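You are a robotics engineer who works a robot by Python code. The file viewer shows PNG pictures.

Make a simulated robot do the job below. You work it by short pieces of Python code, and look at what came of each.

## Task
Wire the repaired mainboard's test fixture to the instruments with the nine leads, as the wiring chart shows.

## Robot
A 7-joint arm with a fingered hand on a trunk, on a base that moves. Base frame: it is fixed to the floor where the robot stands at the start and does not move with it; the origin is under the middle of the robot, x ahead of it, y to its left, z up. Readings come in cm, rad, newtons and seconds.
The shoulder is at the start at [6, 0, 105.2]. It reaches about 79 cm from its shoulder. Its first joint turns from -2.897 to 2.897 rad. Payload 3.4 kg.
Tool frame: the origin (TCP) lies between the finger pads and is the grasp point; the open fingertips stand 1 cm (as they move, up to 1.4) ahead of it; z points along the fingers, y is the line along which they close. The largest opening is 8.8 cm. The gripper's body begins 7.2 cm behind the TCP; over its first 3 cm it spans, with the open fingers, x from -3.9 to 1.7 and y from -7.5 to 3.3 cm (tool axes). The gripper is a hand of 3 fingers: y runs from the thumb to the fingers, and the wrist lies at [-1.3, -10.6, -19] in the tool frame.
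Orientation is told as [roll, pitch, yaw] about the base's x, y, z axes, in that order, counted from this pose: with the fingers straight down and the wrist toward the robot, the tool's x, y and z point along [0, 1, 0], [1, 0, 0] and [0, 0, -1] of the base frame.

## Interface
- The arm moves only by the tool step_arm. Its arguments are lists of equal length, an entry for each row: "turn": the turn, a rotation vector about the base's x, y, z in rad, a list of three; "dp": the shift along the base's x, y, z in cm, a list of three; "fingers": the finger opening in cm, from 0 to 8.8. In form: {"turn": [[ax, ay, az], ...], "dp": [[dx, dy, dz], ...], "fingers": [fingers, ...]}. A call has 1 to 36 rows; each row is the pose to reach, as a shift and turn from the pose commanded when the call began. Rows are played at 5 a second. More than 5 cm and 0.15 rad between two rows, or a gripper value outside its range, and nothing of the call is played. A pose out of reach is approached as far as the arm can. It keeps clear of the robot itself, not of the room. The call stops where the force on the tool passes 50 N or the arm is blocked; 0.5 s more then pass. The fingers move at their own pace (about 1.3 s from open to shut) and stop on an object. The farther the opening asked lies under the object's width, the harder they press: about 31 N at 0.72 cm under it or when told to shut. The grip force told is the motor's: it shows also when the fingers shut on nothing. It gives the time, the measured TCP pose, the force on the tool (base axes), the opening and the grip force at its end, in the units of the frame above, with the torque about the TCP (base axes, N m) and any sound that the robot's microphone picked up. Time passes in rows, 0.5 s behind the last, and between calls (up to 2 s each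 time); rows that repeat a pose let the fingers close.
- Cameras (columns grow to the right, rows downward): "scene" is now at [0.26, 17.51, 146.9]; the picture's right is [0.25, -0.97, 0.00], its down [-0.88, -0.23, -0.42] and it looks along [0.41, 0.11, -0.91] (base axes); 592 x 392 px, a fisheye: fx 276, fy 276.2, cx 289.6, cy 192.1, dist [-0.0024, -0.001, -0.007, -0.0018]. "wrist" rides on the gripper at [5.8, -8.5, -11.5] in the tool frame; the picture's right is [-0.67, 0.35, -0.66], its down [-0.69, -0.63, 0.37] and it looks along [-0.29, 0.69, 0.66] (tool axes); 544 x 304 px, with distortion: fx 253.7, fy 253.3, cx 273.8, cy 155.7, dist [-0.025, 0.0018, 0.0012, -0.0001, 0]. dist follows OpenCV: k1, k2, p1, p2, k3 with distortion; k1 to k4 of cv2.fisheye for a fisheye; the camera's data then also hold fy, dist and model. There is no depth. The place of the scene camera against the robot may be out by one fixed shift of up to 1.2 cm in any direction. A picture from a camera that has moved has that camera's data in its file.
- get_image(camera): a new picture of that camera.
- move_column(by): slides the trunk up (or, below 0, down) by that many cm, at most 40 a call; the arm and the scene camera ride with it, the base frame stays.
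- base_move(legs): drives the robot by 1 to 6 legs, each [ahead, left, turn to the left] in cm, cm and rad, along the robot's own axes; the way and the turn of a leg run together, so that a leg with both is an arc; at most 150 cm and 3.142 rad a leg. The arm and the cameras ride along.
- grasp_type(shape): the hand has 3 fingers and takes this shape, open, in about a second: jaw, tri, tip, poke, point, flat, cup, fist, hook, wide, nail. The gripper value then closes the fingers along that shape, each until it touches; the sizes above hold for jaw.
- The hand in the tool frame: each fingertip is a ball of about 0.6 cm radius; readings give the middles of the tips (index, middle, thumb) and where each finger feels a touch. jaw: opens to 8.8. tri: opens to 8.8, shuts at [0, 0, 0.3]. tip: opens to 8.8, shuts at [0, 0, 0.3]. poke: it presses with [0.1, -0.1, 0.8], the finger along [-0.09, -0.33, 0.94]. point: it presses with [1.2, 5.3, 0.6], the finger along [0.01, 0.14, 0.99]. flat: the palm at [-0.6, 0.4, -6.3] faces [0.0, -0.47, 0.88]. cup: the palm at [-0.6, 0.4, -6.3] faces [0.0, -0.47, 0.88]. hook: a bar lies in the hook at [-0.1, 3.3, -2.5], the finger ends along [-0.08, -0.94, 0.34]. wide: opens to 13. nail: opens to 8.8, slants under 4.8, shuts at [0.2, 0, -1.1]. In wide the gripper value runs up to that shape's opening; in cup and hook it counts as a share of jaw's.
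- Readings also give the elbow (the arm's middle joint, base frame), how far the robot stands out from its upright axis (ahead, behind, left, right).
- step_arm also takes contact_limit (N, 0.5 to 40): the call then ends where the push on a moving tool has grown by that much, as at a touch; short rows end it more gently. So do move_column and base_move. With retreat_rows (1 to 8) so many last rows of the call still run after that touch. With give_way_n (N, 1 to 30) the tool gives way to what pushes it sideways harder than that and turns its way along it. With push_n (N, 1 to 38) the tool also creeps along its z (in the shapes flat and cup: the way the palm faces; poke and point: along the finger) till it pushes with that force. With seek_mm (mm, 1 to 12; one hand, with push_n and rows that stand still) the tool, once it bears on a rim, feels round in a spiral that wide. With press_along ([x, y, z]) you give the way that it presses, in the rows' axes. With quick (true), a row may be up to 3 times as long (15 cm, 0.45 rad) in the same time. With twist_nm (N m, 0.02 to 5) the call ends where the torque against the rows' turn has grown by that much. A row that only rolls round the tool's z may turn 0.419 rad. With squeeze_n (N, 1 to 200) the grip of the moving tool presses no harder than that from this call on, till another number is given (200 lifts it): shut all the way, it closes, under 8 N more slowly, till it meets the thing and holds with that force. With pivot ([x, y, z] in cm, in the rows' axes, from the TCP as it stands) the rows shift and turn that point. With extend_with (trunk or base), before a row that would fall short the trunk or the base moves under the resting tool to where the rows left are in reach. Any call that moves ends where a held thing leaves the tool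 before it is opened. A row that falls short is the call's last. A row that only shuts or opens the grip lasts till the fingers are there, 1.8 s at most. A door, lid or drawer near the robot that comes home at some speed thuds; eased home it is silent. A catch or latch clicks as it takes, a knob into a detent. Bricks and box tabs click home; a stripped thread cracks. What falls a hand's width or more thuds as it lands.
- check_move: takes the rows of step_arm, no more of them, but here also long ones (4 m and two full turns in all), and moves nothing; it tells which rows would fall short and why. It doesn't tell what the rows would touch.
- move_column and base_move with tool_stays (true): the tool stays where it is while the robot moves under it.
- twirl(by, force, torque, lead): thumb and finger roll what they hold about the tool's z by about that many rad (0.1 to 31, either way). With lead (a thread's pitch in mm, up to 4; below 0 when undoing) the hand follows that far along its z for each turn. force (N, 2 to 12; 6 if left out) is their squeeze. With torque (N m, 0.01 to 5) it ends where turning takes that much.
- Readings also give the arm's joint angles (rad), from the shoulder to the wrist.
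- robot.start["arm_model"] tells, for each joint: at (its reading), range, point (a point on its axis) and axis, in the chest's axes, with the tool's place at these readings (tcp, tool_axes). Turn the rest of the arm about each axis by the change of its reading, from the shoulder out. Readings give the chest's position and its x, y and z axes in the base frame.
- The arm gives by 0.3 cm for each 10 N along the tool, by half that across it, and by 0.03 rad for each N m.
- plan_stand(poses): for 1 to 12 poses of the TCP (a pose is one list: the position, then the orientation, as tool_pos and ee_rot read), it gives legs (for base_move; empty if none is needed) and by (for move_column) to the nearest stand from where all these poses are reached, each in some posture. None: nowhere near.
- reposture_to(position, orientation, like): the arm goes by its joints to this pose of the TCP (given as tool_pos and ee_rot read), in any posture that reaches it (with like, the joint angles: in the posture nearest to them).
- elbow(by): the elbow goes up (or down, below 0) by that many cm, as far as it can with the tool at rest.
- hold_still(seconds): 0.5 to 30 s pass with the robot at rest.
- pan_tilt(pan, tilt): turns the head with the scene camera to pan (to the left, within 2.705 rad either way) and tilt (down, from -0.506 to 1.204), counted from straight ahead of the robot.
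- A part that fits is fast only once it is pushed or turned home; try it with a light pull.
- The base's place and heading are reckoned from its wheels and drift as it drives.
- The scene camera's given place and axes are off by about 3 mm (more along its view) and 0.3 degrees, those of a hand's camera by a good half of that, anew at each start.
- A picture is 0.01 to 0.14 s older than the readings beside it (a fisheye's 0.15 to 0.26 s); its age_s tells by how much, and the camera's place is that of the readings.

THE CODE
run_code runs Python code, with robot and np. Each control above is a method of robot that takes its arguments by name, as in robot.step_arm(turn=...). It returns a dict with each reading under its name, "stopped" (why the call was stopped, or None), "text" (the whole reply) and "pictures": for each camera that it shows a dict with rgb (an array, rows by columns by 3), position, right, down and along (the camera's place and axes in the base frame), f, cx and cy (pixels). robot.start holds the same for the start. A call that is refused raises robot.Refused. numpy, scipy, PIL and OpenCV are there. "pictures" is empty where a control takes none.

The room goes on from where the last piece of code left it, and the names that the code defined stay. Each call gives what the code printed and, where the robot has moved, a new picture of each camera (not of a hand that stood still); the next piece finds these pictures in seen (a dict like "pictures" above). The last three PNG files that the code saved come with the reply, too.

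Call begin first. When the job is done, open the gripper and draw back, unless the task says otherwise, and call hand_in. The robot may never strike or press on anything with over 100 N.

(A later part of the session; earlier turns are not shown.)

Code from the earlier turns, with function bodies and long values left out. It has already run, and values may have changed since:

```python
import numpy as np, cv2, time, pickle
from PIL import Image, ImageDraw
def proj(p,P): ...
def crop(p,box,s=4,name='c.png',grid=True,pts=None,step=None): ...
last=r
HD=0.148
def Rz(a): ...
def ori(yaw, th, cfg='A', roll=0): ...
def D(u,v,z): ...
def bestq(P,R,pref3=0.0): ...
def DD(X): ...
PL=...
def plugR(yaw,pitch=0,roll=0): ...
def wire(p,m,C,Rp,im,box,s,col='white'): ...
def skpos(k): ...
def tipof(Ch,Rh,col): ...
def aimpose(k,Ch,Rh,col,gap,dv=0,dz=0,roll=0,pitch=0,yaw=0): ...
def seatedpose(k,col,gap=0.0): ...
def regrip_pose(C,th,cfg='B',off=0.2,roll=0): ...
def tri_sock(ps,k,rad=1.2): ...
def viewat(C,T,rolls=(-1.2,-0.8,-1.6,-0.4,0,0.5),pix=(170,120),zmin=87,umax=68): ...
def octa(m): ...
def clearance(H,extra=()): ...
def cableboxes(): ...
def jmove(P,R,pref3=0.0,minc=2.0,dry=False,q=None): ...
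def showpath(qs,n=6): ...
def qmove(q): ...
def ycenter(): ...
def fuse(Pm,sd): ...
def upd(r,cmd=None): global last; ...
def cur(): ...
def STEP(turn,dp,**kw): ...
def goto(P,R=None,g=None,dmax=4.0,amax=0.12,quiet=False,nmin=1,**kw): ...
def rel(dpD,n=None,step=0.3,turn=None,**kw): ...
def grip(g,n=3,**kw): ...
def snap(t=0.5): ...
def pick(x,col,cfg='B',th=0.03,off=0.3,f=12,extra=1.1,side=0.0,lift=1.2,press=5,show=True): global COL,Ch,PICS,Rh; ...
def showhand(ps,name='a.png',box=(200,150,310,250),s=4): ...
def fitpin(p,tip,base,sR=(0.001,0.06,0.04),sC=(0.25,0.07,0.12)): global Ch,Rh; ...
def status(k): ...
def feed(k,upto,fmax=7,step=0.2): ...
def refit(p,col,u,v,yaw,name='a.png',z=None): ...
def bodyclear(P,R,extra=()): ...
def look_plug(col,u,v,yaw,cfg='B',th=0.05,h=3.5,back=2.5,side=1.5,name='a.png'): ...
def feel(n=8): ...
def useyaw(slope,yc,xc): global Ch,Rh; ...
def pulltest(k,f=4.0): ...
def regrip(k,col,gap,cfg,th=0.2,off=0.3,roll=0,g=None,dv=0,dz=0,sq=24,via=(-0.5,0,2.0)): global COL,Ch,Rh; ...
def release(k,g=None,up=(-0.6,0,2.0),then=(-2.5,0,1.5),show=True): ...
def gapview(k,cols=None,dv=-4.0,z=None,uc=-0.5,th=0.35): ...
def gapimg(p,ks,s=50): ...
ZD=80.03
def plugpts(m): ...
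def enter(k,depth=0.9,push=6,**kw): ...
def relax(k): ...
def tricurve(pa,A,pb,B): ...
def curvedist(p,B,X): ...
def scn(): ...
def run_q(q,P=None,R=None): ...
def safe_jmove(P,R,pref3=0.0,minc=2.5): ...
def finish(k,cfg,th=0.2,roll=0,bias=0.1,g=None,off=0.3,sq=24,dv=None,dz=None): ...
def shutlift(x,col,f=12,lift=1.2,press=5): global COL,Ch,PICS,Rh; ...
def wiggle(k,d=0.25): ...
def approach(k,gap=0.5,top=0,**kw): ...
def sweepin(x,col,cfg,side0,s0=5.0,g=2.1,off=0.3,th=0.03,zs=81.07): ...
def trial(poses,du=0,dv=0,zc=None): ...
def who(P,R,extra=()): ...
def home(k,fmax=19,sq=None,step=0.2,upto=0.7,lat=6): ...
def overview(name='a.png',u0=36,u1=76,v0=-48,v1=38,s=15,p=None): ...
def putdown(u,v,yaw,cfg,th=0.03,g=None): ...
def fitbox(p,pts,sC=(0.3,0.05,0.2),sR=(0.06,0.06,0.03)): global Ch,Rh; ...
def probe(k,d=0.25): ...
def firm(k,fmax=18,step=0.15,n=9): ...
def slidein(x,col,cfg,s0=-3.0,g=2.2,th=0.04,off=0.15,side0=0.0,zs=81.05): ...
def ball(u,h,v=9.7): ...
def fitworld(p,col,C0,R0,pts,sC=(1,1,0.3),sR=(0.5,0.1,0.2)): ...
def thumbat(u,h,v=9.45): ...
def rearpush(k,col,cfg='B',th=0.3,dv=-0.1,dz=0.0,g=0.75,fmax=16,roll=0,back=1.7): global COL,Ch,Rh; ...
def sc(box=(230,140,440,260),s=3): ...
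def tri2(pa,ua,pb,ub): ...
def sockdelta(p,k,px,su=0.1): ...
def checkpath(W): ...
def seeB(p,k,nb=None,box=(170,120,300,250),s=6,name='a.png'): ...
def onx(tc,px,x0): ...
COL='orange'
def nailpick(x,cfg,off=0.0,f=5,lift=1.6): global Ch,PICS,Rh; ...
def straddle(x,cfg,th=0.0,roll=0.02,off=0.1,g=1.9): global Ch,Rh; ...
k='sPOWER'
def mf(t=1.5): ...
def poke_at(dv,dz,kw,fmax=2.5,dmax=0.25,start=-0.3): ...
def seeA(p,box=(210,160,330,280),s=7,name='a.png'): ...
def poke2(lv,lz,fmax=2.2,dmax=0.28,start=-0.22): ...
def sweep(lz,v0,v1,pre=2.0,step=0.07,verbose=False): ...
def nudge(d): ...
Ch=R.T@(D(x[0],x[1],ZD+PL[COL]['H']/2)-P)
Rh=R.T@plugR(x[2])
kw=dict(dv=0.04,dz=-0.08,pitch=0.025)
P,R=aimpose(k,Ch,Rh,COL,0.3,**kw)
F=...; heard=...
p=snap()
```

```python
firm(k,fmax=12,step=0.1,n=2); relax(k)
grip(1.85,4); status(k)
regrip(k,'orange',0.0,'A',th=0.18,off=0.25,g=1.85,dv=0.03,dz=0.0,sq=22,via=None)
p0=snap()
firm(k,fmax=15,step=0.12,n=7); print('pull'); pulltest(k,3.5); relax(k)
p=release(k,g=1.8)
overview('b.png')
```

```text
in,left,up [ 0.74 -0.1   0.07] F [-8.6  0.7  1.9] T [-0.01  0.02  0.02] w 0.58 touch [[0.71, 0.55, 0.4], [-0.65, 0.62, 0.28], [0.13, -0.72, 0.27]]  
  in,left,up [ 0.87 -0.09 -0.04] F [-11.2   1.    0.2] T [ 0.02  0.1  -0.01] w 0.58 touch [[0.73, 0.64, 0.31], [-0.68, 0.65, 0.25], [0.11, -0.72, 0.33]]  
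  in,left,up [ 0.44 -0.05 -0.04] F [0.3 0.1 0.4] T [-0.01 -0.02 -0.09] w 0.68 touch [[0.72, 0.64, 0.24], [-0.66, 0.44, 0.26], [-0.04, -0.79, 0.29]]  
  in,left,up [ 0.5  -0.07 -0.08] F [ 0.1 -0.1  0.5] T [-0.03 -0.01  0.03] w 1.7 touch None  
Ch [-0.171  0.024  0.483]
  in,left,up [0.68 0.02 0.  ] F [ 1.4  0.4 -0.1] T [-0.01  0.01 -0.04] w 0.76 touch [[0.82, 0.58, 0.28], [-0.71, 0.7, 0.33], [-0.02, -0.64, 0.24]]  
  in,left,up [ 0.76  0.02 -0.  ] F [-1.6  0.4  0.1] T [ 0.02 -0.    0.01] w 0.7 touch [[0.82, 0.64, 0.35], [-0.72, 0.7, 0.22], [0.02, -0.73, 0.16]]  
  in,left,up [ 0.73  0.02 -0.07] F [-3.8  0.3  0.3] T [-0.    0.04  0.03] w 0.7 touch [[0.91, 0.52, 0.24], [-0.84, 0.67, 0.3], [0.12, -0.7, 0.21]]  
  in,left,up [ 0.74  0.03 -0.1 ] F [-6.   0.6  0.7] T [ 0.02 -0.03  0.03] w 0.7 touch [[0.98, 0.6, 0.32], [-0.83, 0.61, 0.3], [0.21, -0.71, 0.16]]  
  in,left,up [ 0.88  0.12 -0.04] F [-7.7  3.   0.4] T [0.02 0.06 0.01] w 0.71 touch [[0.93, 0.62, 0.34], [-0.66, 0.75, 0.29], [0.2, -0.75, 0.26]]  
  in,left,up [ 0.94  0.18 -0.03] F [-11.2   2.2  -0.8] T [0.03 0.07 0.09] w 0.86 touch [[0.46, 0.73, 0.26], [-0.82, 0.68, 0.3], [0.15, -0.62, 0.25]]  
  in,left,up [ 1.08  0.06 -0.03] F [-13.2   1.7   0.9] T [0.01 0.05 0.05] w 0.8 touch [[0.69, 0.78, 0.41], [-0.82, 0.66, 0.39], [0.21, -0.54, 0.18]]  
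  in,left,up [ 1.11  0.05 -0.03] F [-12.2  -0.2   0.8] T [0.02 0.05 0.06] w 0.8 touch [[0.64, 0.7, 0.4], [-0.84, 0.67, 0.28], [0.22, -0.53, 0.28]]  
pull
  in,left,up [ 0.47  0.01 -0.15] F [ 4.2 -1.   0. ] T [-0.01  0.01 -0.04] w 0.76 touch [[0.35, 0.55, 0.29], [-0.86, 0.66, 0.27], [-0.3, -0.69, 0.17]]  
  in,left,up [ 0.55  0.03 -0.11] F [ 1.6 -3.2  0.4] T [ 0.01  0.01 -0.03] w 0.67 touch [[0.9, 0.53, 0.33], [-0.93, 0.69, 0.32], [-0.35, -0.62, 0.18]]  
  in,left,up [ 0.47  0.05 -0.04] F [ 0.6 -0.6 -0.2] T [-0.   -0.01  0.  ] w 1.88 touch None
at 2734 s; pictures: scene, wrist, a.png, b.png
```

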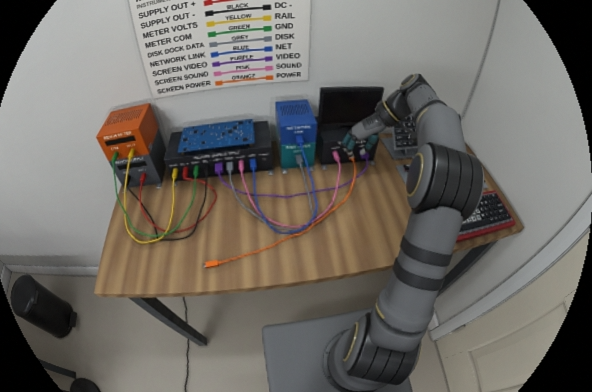

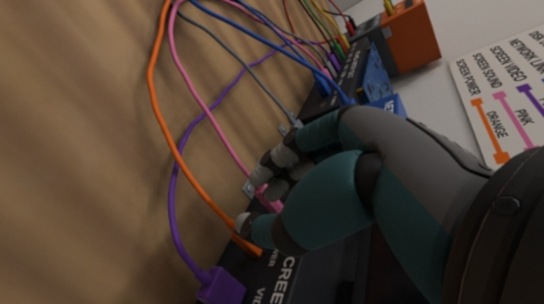

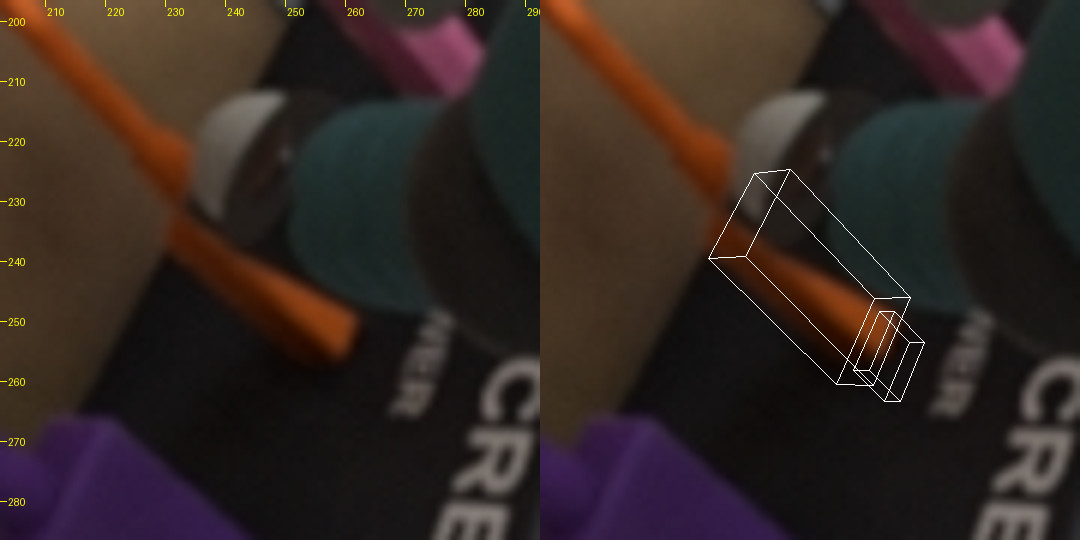

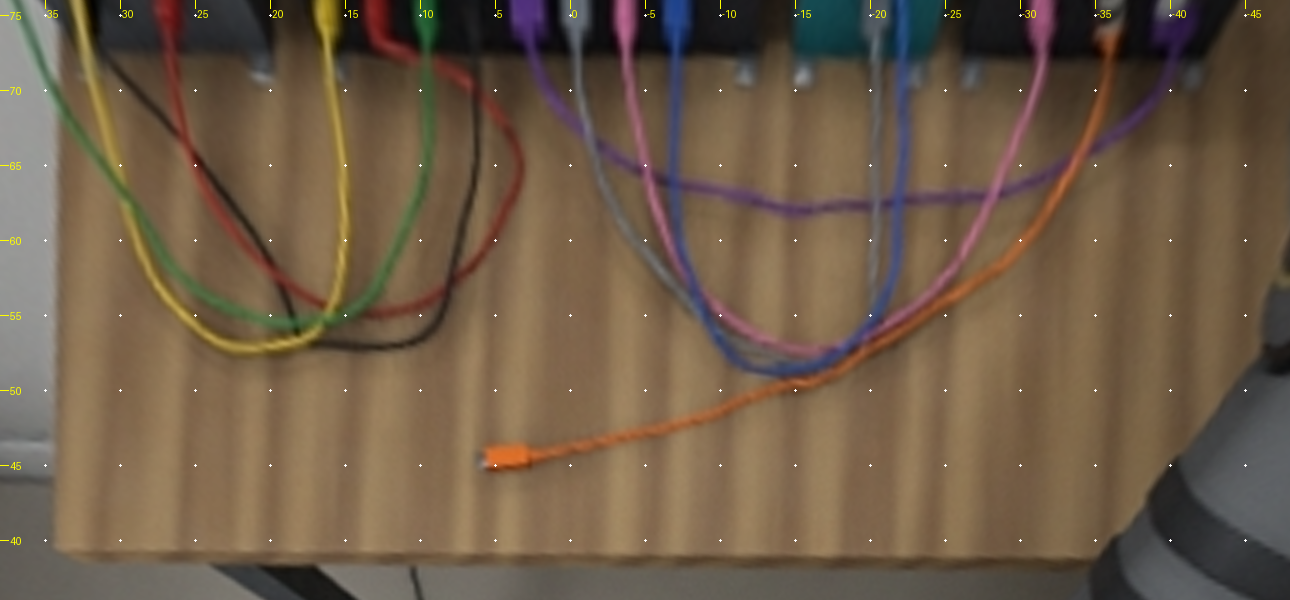

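```python
r=rel([-7,0,7],step=1.5,contact_limit=5)
R=ori(1.62,0.03,'B'); P=D(47,2,93)
for zc in (84,87,90): print(zc,trial([(D(45.5,4.2,81),R),(P,R),aimpose('POWER',np.array([0.1,0,0.65]),ori(0,0.03,'B').T@plugR(0),'orange',-0.68)],zc=zc))
print(np.round(bestq(P,R),2),np.round(bestq(D(45.5,4.2,81),R),2))
safe_jmove(P,R)
x,p=look_plug('orange',45.6,4.0,1.62,'B')
```

```text
84 [(0.41, 0.88), (0.69, 1.16), (0.12, 1.88)]
87 [(0.35, 0.81), (0.59, 1.07), (0.23, 1.78)]
90 [(0.3, 0.73), (0.51, 0.99), (0.31, 1.69)]
[-1.02 -0.24 -0.    2.05 -0.61  1.    1.22] [-1.1  -0.04  0.    2.26 -0.85  0.74  1.65]
  at [ 39.1   1.9 103. ] [-1.218, -0.358, 0.049, 1.82, -0.576, 1.426, 1.237]
  at [47.1  2.  93. ] [-1.035, -0.25, -0.021, 2.054, -0.62, 1.004, 1.225]
clear 9.0
fit [45.885  3.639  1.645] 0.019 [-1.011, -0.255, 0.068, 2.335, -0.726, 0.796, 1.491]
at 2750 s; pictures: scene, wrist, a.png
```

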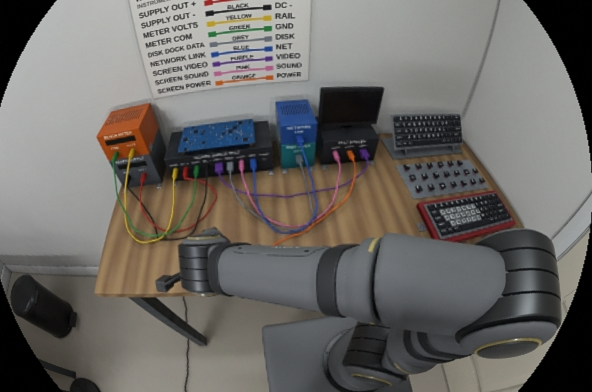

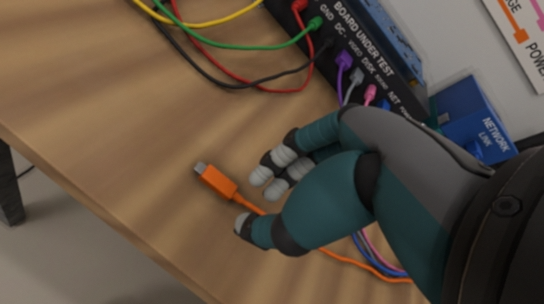

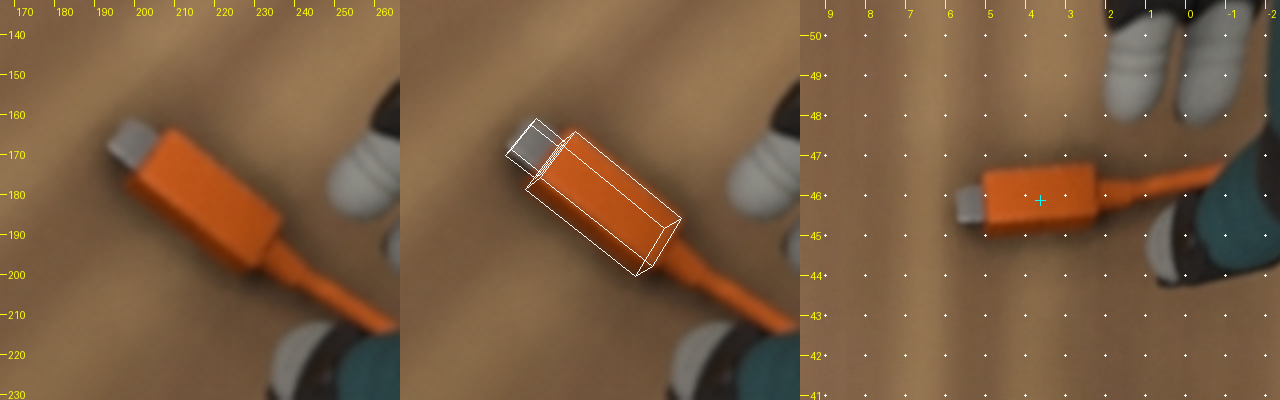

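```python
COL='orange'
pa=straddle(x,'B',th=0.03,roll=0.005,off=0.22,g=1.9)
showhand([pa],'a.png',box=(210,160,300,245),s=8)
```

```text
down 80.99 [None, [-1.07, 1.35, 0.94], [0.31, -1.98, 1.05]]
pressed z 80.99 [-0.02, -0.63, 5.43] [None, [-1.08, 1.43, 0.98], [0.25, -1.92, 1.01]] [[0.69, 1.55, 0.38], [-0.71, 1.54, 0.26], [0.0, -1.64, 0.17]] [0.03, -0.011, 0.221]
[ 0.328 -0.299  0.683] [None, [-1.13, 1.36, 1.02], [0.32, -1.85, 1.01]] [0.06, -0.63, 4.89]
at 2758 s; pictures: scene, wrist, a.png
```

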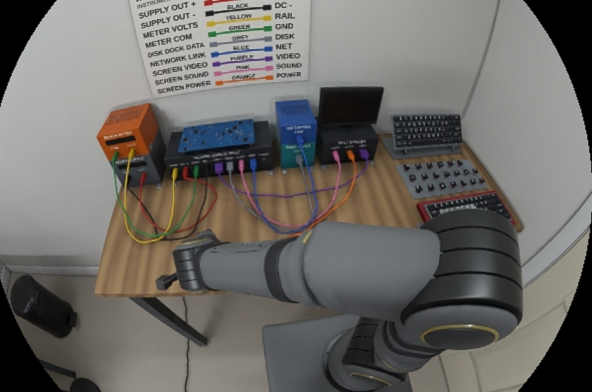

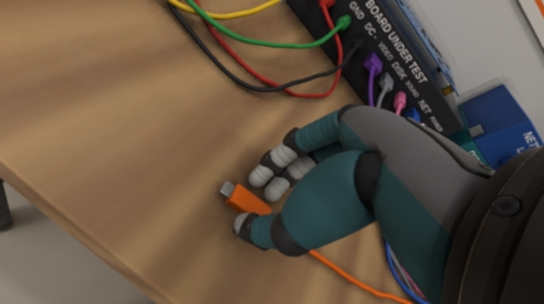

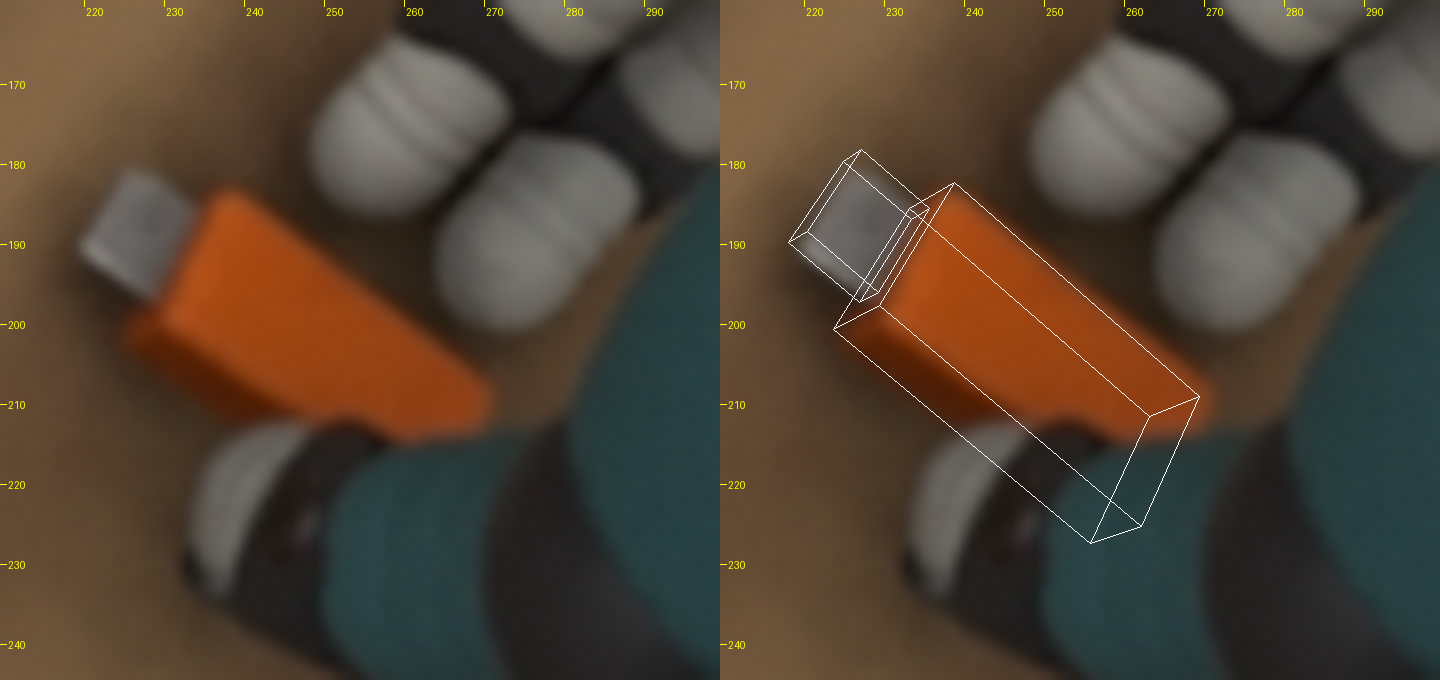

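```python
P,R=cur(); d=(R@np.array([0.04,-0.27,0]))@Rz(HD)
rel([0,0,0.3],n=1); rel([d[0],d[1],0],n=2); snap()
r=grip(1.9,6,push_n=6,press_along=[0,0,-1]); print(r['tool_pos'][2],r.get('mean force'),r.get('touch')); pa=snap()
r=grip(0.0,8,squeeze_n=6,push_n=6,press_along=[0,0,-1]); print('shut',r['tool_pos'][2],r['gripper_width'],r['gripper_force'],r.get('mean force'),r.get('touch'),r['fingertips'])
pb=snap(); P,R=cur(); Ch=R.T@(D(x[0],x[1],ZD+PL[COL]['H']/2)-P); Rh=R.T@plugR(x[2]); print(Ch)
r=rel([0,0,0.5],step=0.25); s=feel(3); pc=snap(); print('6N',last['gripper_width'])
PP=[pa,pb,pc]
for f_ in (10,14):
    if s[3][:,2].max()>0.47: break
    grip(0.0,4,squeeze_n=f_); s=feel(4); PP.append(snap()); print(f_,last['gripper_width'],last['gripper_force'],last['fingertips'])
showhand(PP,'a.png',box=(210,165,290,245),s=6)
```

```text
80.94 [-0.69, -0.02, 4.75] [None, [-1.09, 1.4, 1.01], [0.27, -1.9, 1.02]]
shut 81.08 0.44 5.9 [-2.07, -0.66, 6.31] [[0.67, 0.52, 0.35], [-0.81, 0.42, 0.37], [0.23, -1.19, 0.71]] [[0.73, 0.94, 0.34], [-0.8, 0.75, 0.38], [0.03, -1.26, 0.32]]
[0.186 0.037 0.709]
feel [[0.72, 0.49, 0.31], [-0.72, 0.52, 0.42], [0.01, -0.79, 0.28]] dy/dx -0.021 yc -0.14 gap 1.3
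6N 0.51
feel [[0.81, 0.44, 0.32], [-0.77, 0.51, 0.38], [-0.02, -0.8, 0.3]] dy/dx -0.044 yc -0.16 gap 1.27
10 0.45 10.1 [[0.81, 0.76, 0.31], [-0.8, 0.82, 0.37], [-0.04, -1.16, 0.28]]
feel [[0.68, 0.39, 0.32], [-0.72, 0.52, 0.32], [0.01, -0.94, 0.29]] dy/dx -0.093 yc -0.25 gap 1.4
14 0.42 13.7 [[0.73, 0.76, 0.37], [-0.71, 0.77, 0.31], [-0.04, -1.16, 0.28]]
at 2774 s; pictures: scene, wrist, a.png
```

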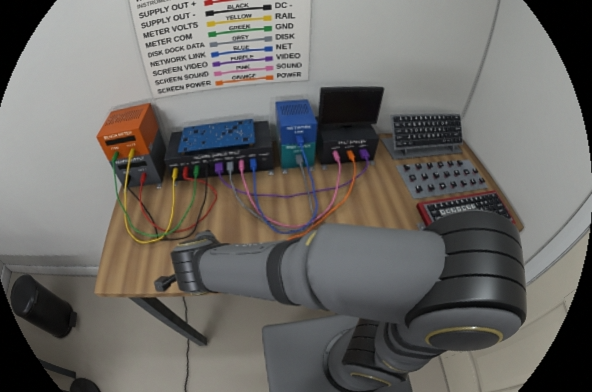

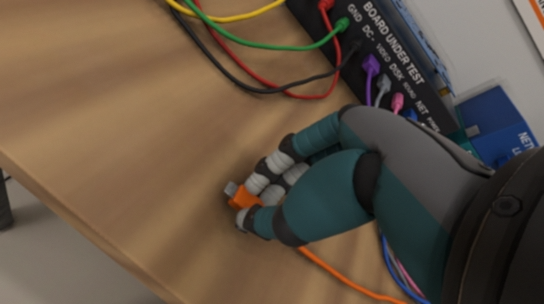

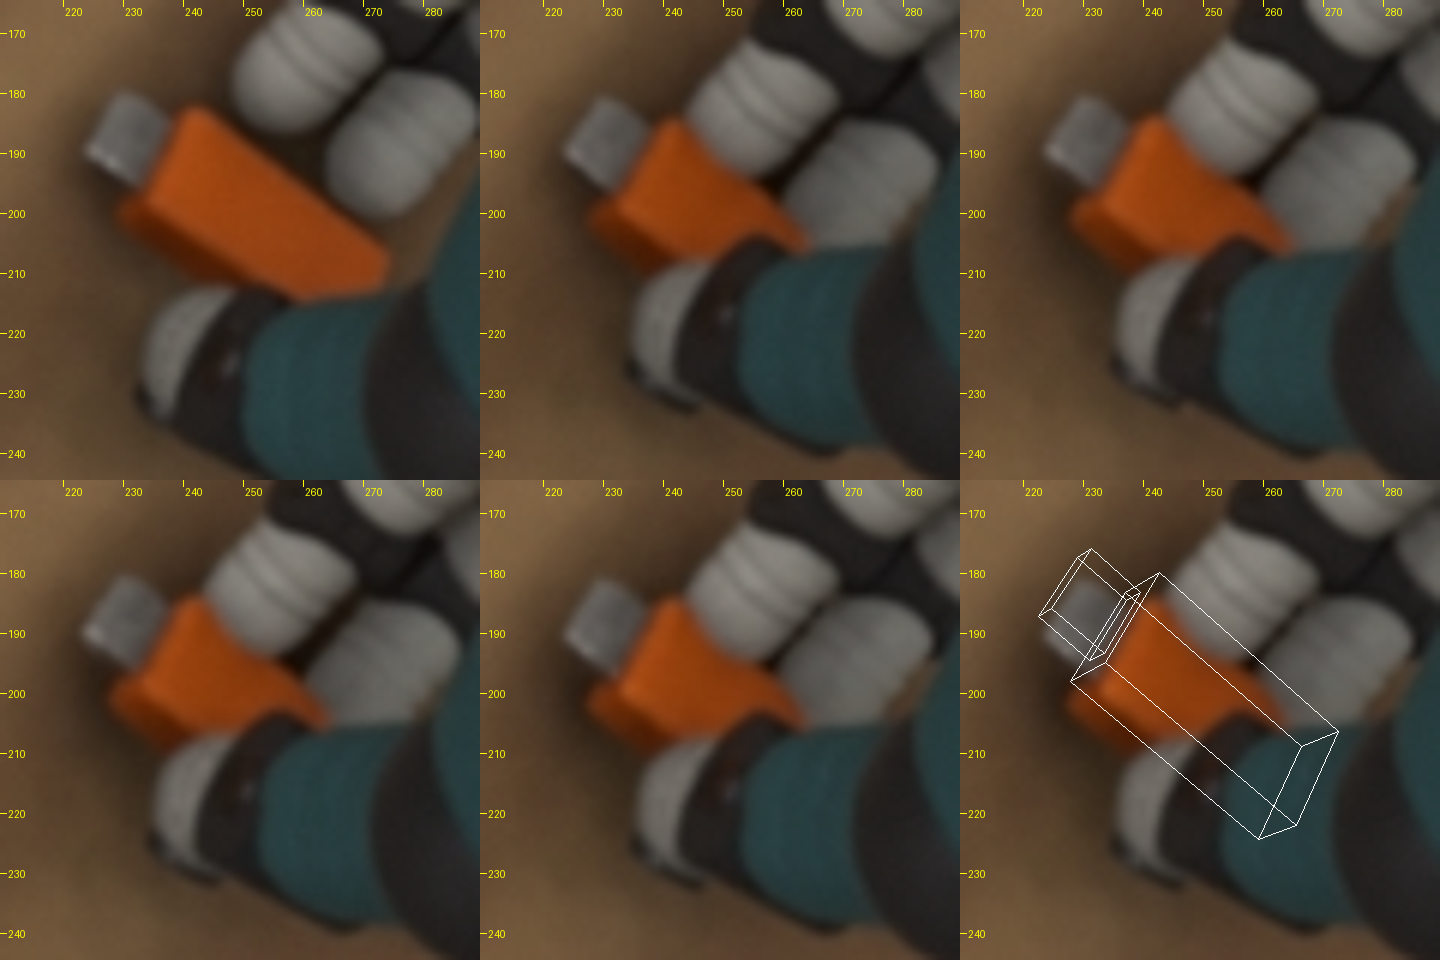

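```python
p=PP[-1]; fitbox(p,dict(fru=(242,183.3),flu=(233.3,198.7),fld=(227,201.5),tru=(230.5,180.8),tlu=(223.5,190.3)),sC=(0.2,0.15,0.06),sR=(0.04,0.03,0.06))
k='POWER'
W=[(D(48,3,85),ori(1.55,0.03,'B')),(D(53,0,88),ori(1.1,0.03,'B')),(D(59,-6,89.5),ori(0.55,0.03,'B')),(D(64,-10.7,89),ori(0,0.05,'B'))]
checkpath(W+[aimpose(k,Ch,Rh,COL,-0.68)])
for i,(P,R) in enumerate(W):
    goto(P,R,dmax=1.0,amax=0.07); print(last['gripper_width'],last['gripper_force'],last.get('touch'))
    if i==1: r=upd(robot.move_column(by=5,tool_stays=True)); print(r['stopped'],last['gripper_width'])
    if not last.get('touch') or any(q is None or q[2]>0.52 for q in last['touch']): break
s=feel(6); p=snap(); showhand([p],'a.png',box=(210,165,290,245),s=8); overview('b.png')
```

```text
shift [-0.096 -0.178  0.024] turn deg [-0.078  0.552  1.273] res [-0.2  0.2 -0.2  0.3  0.4  0.5 -0.2 -1.1  0.4 -0.2]
Ch [ 0.09  -0.141  0.733] tip [ 2.068 -0.186  0.811]
11 every row is in reach
fingertips at the last pose, as now bent (base frame): [[86.5, 3.2, 84.9], [85.1, 3.0, 84.8], [85.6, 5.1, 84.9]]
at [47.96  3.   85.02] q [-0.951, -0.093, 0.059, 2.164, -0.735, 0.827, 1.478] F [ 0.2 -0.3  0.5] w 0.42
0.42 14.4 [[0.71, 0.35, 0.22], [-0.68, 0.52, 0.3], [-0.07, -0.9, 0.31]]
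at [53.   -0.08 87.98] q [-0.883, 0.033, 0.026, 1.93, -0.709, 1.124, 1.689] F [-0.5  0.2 -1.1] w 0.42
0.42 13.9 [[0.68, 0.4, 0.26], [-0.6, 0.55, 0.29], [0.03, -0.89, 0.24]]
None 0.45
at [58.93 -5.99 89.53] q [-0.808, 0.274, -0.11, 1.74, -0.642, 1.276, 1.969] F [0.9 0.4 0.4] w 0.45
0.45 13.1 [[0.72, 0.54, 0.37], [-0.79, 0.49, 0.38], [0.13, -0.78, 0.32]]
at [ 64.06 -10.75  89.03] q [-0.686, 0.545, -0.213, 1.375, -0.478, 1.522, 2.168] F [-0.6  0.3 -0.5] w 0.44
0.44 13.5 [[0.72, 0.52, 0.3], [-0.7, 0.47, 0.3], [0.06, -0.78, 0.31]]
feel [[0.7, 0.49, 0.32], [-0.72, 0.53, 0.32], [0.11, -0.79, 0.3]] dy/dx -0.033 yc -0.14 gap 1.3
at 2787 s; pictures: scene, wrist, a.png, b.png
```

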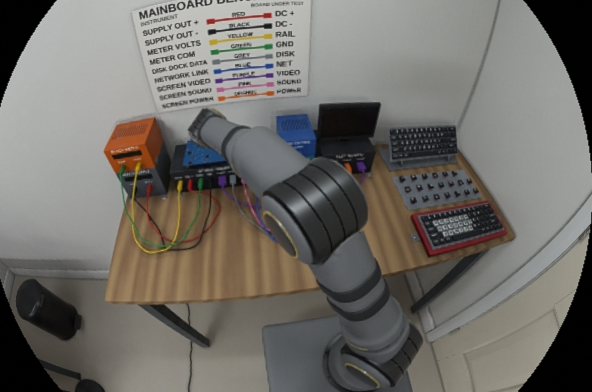

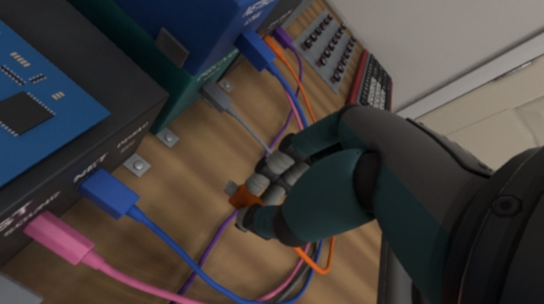

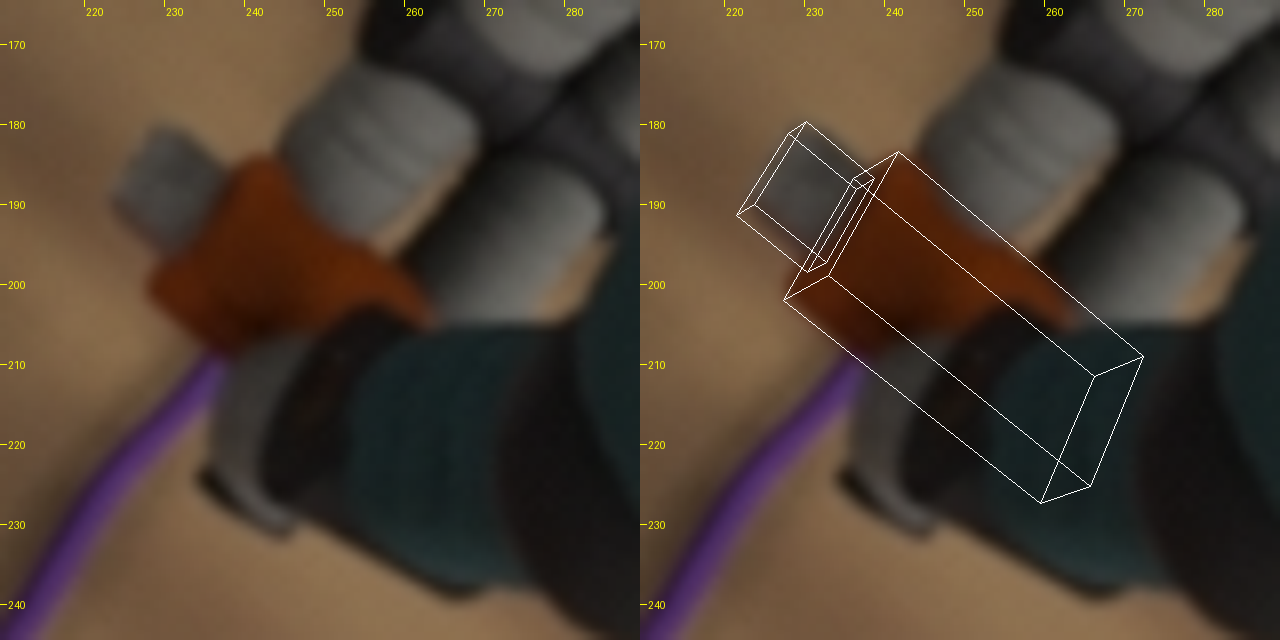

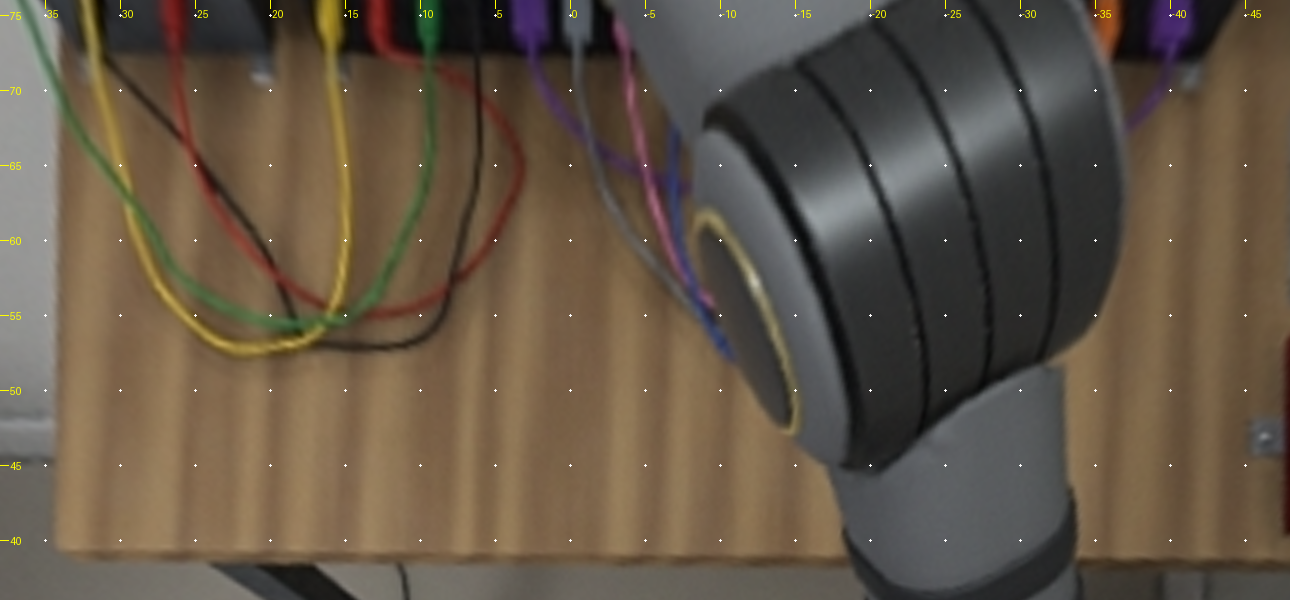

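```python
fitbox(p,dict(fru=(242.3,183.2),flu=(233.3,198.5),fld=(227.5,201),tru=(230,179.8),tlu=(223,189.5)),sC=(0.1,0.08,0.04),sR=(0.03,0.02,0.04))
Ch[2]-=0.03; print(tipof(Ch,Rh,COL))
for pt in (0.0,0.04): print(who(*aimpose(k,Ch,Rh,COL,-0.68,pitch=pt)))
box=(60,110,170,230); im=crop(p,box,7,None,pts=[proj(p,DD(skpos(k)))[0]]); im2=im.copy(); wire(p,PL['blue'],*seatedpose('NET','blue'),im2,np.array(box),7)
Image.fromarray(np.clip((np.hstack([np.array(im),np.array(im2)])/255.)**0.7*290,0,255).astype(np.uint8)).save('a.png')
```

```text
shift [ 0.016  0.014 -0.001] turn deg [-0.088  0.173 -0.31 ] res [-0.5 -0.1 -0.4  0.  -0.2  0.6  0.3 -0.5  0.8  0.1]
Ch [ 0.107 -0.127  0.732] tip [ 2.085 -0.161  0.816]
[ 2.085 -0.161  0.786]
[(0.4, 2, [1.7, -7.5, -7.2], [72.2, -3.3, 92.4], 0.5), (0.4, 3, [1.7, 3.3, -7.2], [71.9, -14.1, 92.4], 0.5), (0.8, 2, [1.7, 3.3, -7.2], [71.9, -14.1, 92.4], 0.5)]
[(0.3, 2, [1.7, -7.5, -7.2], [71.8, -3.3, 92.3], 0.5), (0.4, 3, [1.7, 3.3, -7.2], [71.6, -14.1, 92.4], 0.5), (0.8, 2, [1.7, 3.3, -7.2], [71.6, -14.1, 92.4], 0.5)]
at 2787 s; pictures: a.png
```

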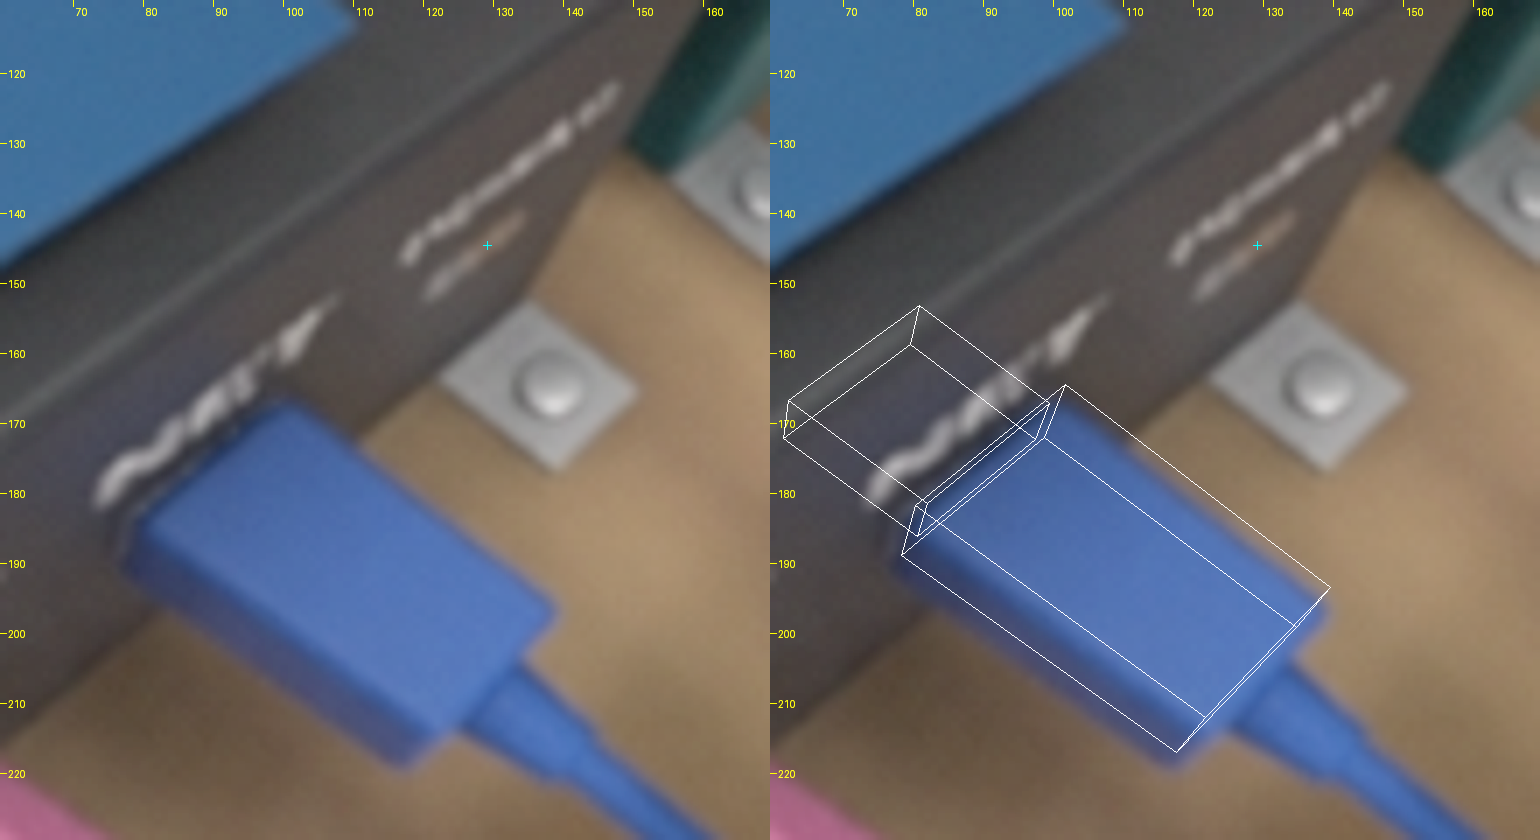

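```python
kw=dict(dv=0.04,dz=-0.04,pitch=0.03)
p=approach(k,gap=0.5,top=2.5,**kw); seeB(p,k,'NET',name='b.png')
t,F=poke2(0.04,-0.04,fmax=2.5,dmax=0.25,start=-0.3)
p=snap(); seeB(p,k,'NET')
```

```text
in,left,up [-0.42  0.    0.02] F [-0.1  0.1 -0.3] T [ 0.    0.02 -0.03] w 0.44 touch [[0.7, 0.5, 0.36], [-0.74, 0.5, 0.32], [0.17, -0.72, 0.31]]  
(0.04, -0.04) 4  in,left,up [0.26 0.09 0.03] F [-1.2  1.  -0.5] T [0.   0.02 0.  ] w 0.44 touch [[0.75, 0.41, 0.28], [-0.8, 0.52, 0.43], [0.01, -0.83, 0.33]]
at 2804 s; pictures: scene, wrist, b.png, a.png
```

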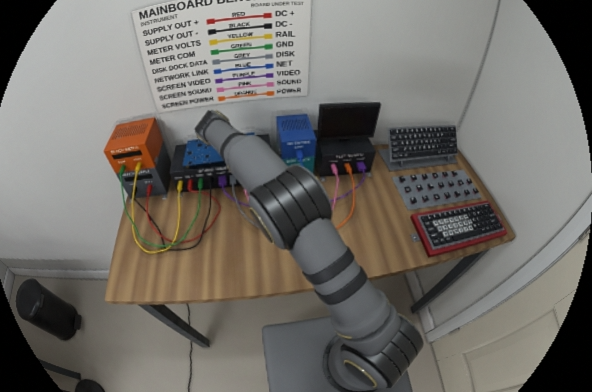

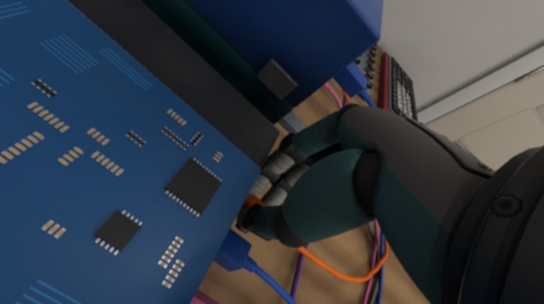

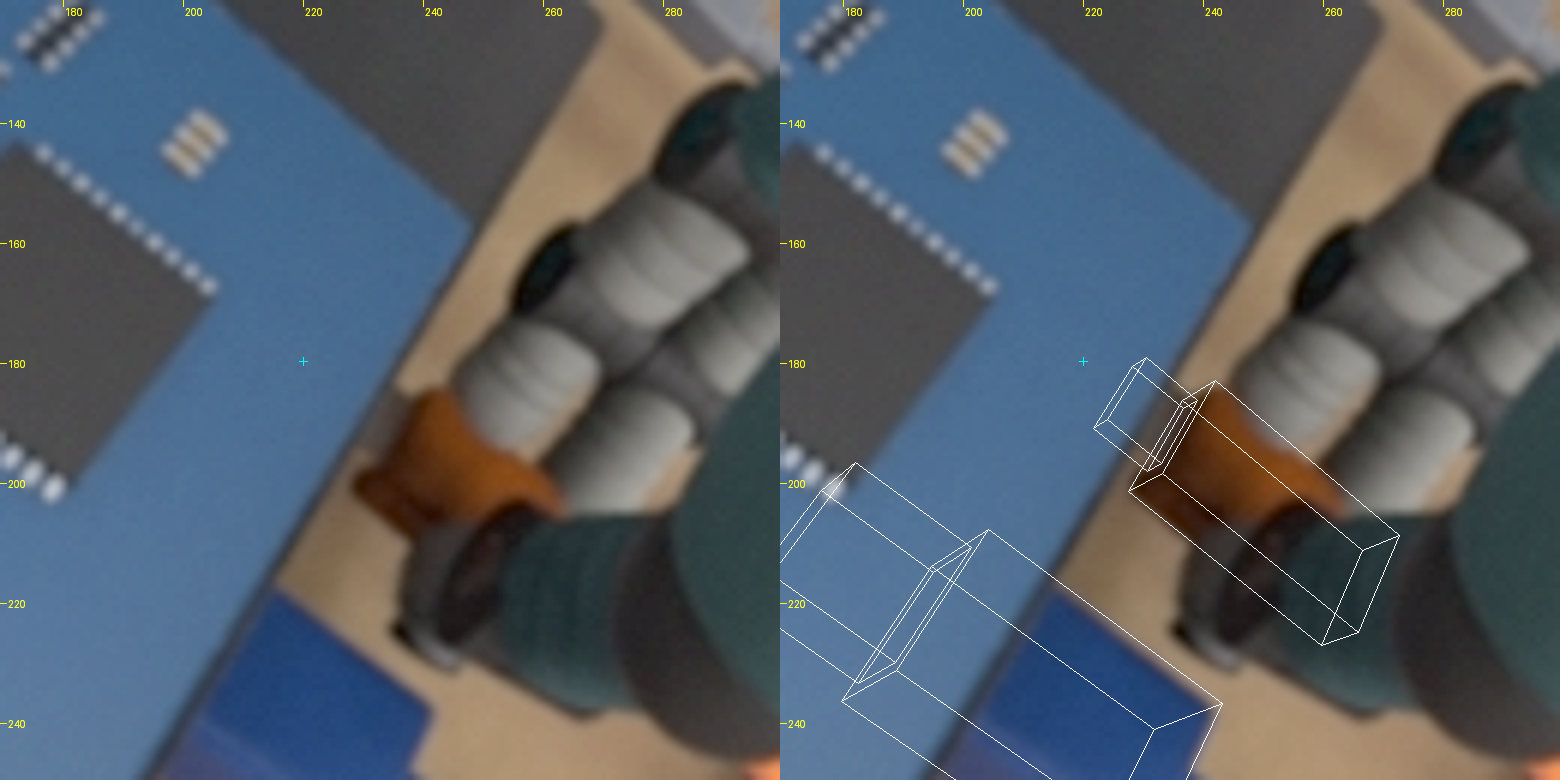

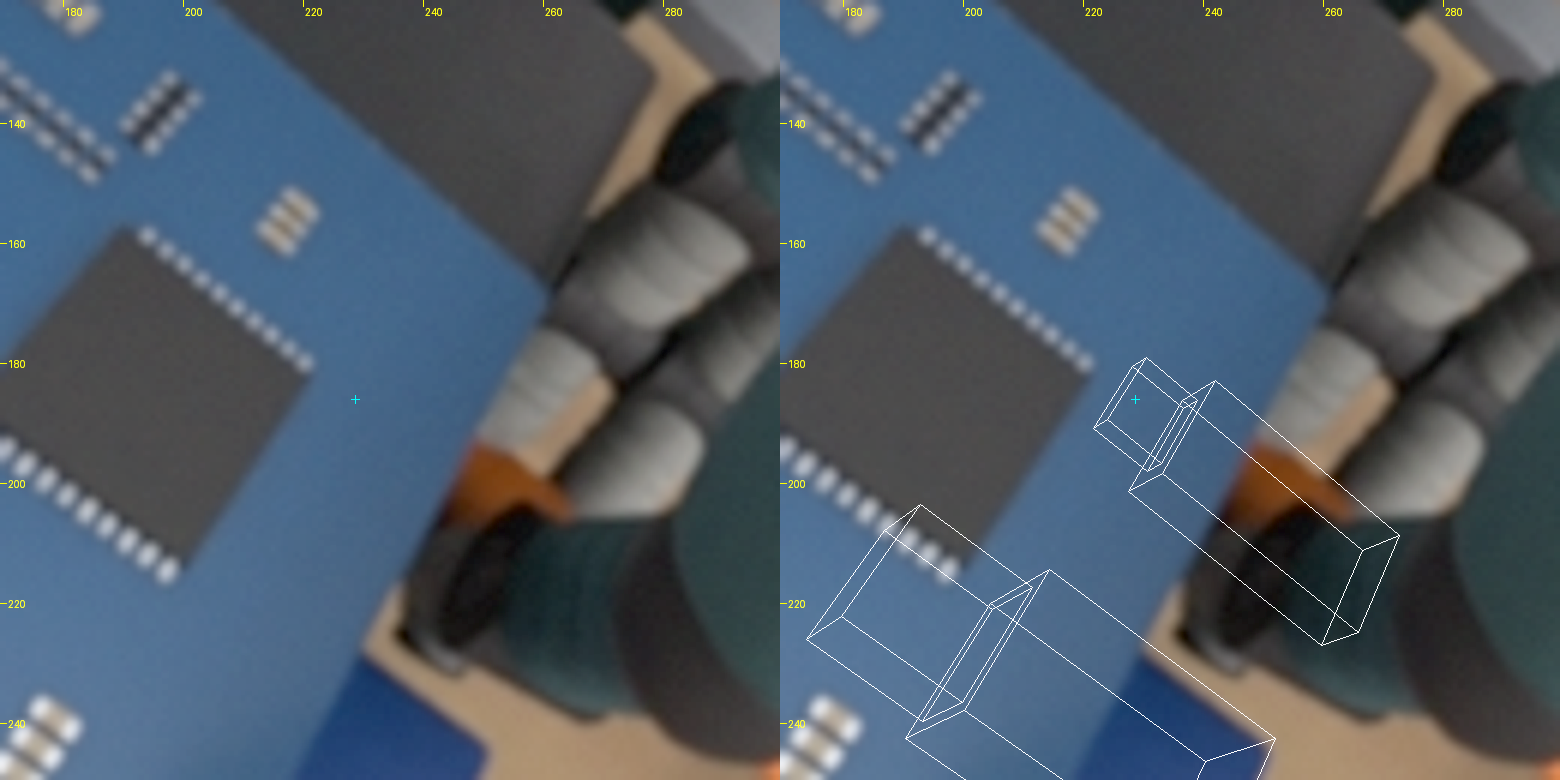

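```python
F=np.array(last['mean force'])@Rz(HD); heard=False; sq=14
for i in range(12):
    c=np.clip(F[1:]*0.025,-0.04,0.04)*(np.abs(F[1:])>0.6)
    r=STEP([[0,0,0]]*3,[(Rz(HD)@np.array([0.09,*c])).tolist()]*3); t,F=status(k)
    heard|='snap' in str(r.get('heard',''))
    T=last.get('touch')
    if heard or -F[0]>15 or t[0]>1.0 or last['gripper_width']<0.25 or not T or any(q is None or q[2]>0.55 for q in T): break
    if -F[0]>5.5 and sq==14: sq=20; grip(0.0,3,squeeze_n=20); t,F=status(k)
p=snap(); seeB(p,k,'NET'); status(k); print(heard)
```

```text
in,left,up [0.37 0.04 0.02] F [-3.  -0.2 -0.2] T [ 0.    0.   -0.02] w 0.43 touch [[0.7, 0.45, 0.31], [-0.8, 0.51, 0.39], [-0.07, -0.83, 0.29]]  
  in,left,up [0.45 0.03 0.03] F [-4.3 -0.4 -0.2] T [-0.01  0.05  0.02] w 0.43 touch [[0.69, 0.46, 0.3], [-0.83, 0.42, 0.37], [-0.02, -0.75, 0.32]]  
  in,left,up [0.57 0.04 0.06] F [-6.  -1.   0.4] T [0.   0.09 0.02] w 0.43 touch [[0.62, 0.5, 0.25], [-0.92, 0.55, 0.39], [-0.07, -0.78, 0.26]]  
  in,left,up [0.61 0.05 0.09] F [-6.1 -1.1  0.2] T [0.01 0.01 0.03] w 0.38 touch [[0.52, 0.42, 0.35], [-0.77, 0.4, 0.34], [-0.15, -0.96, 0.34]]  
  in,left,up [0.45 0.05 0.12] F [-7.2 -1.   1.1] T [ 0.01  0.03 -0.01] w 0.36 touch [[0.43, 0.39, 0.29], [-0.76, 0.32, 0.45], [-0.12, -0.91, 0.27]]  
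  in,left,up [ 0.57 -0.03  0.09] F [-7.9 -0.1  0.7] T [-0.01  0.09  0.02] w 0.36 touch [[0.47, 0.41, 0.39], [-0.81, 0.48, 0.46], [-0.27, -0.86, 0.33]]  
  in,left,up [ 0.66 -0.01  0.27] F [-7.   0.2  2.3] T [-0.05 -0.02 -0.01] w 0.33 touch [[0.73, 0.42, 0.73], [-0.83, 0.63, 0.41], [-0.14, -0.72, 0.23]]  
  in,left,up [0.63 0.03 0.27] F [-6.2 -0.   3.6] T [-0.07 -0.02  0.04] w 0.35 touch [[0.81, 0.42, 0.7], [-1.02, 0.57, 0.34], [-0.16, -0.83, 0.39]]  
False
at 2810 s; pictures: scene, wrist, a.png
```

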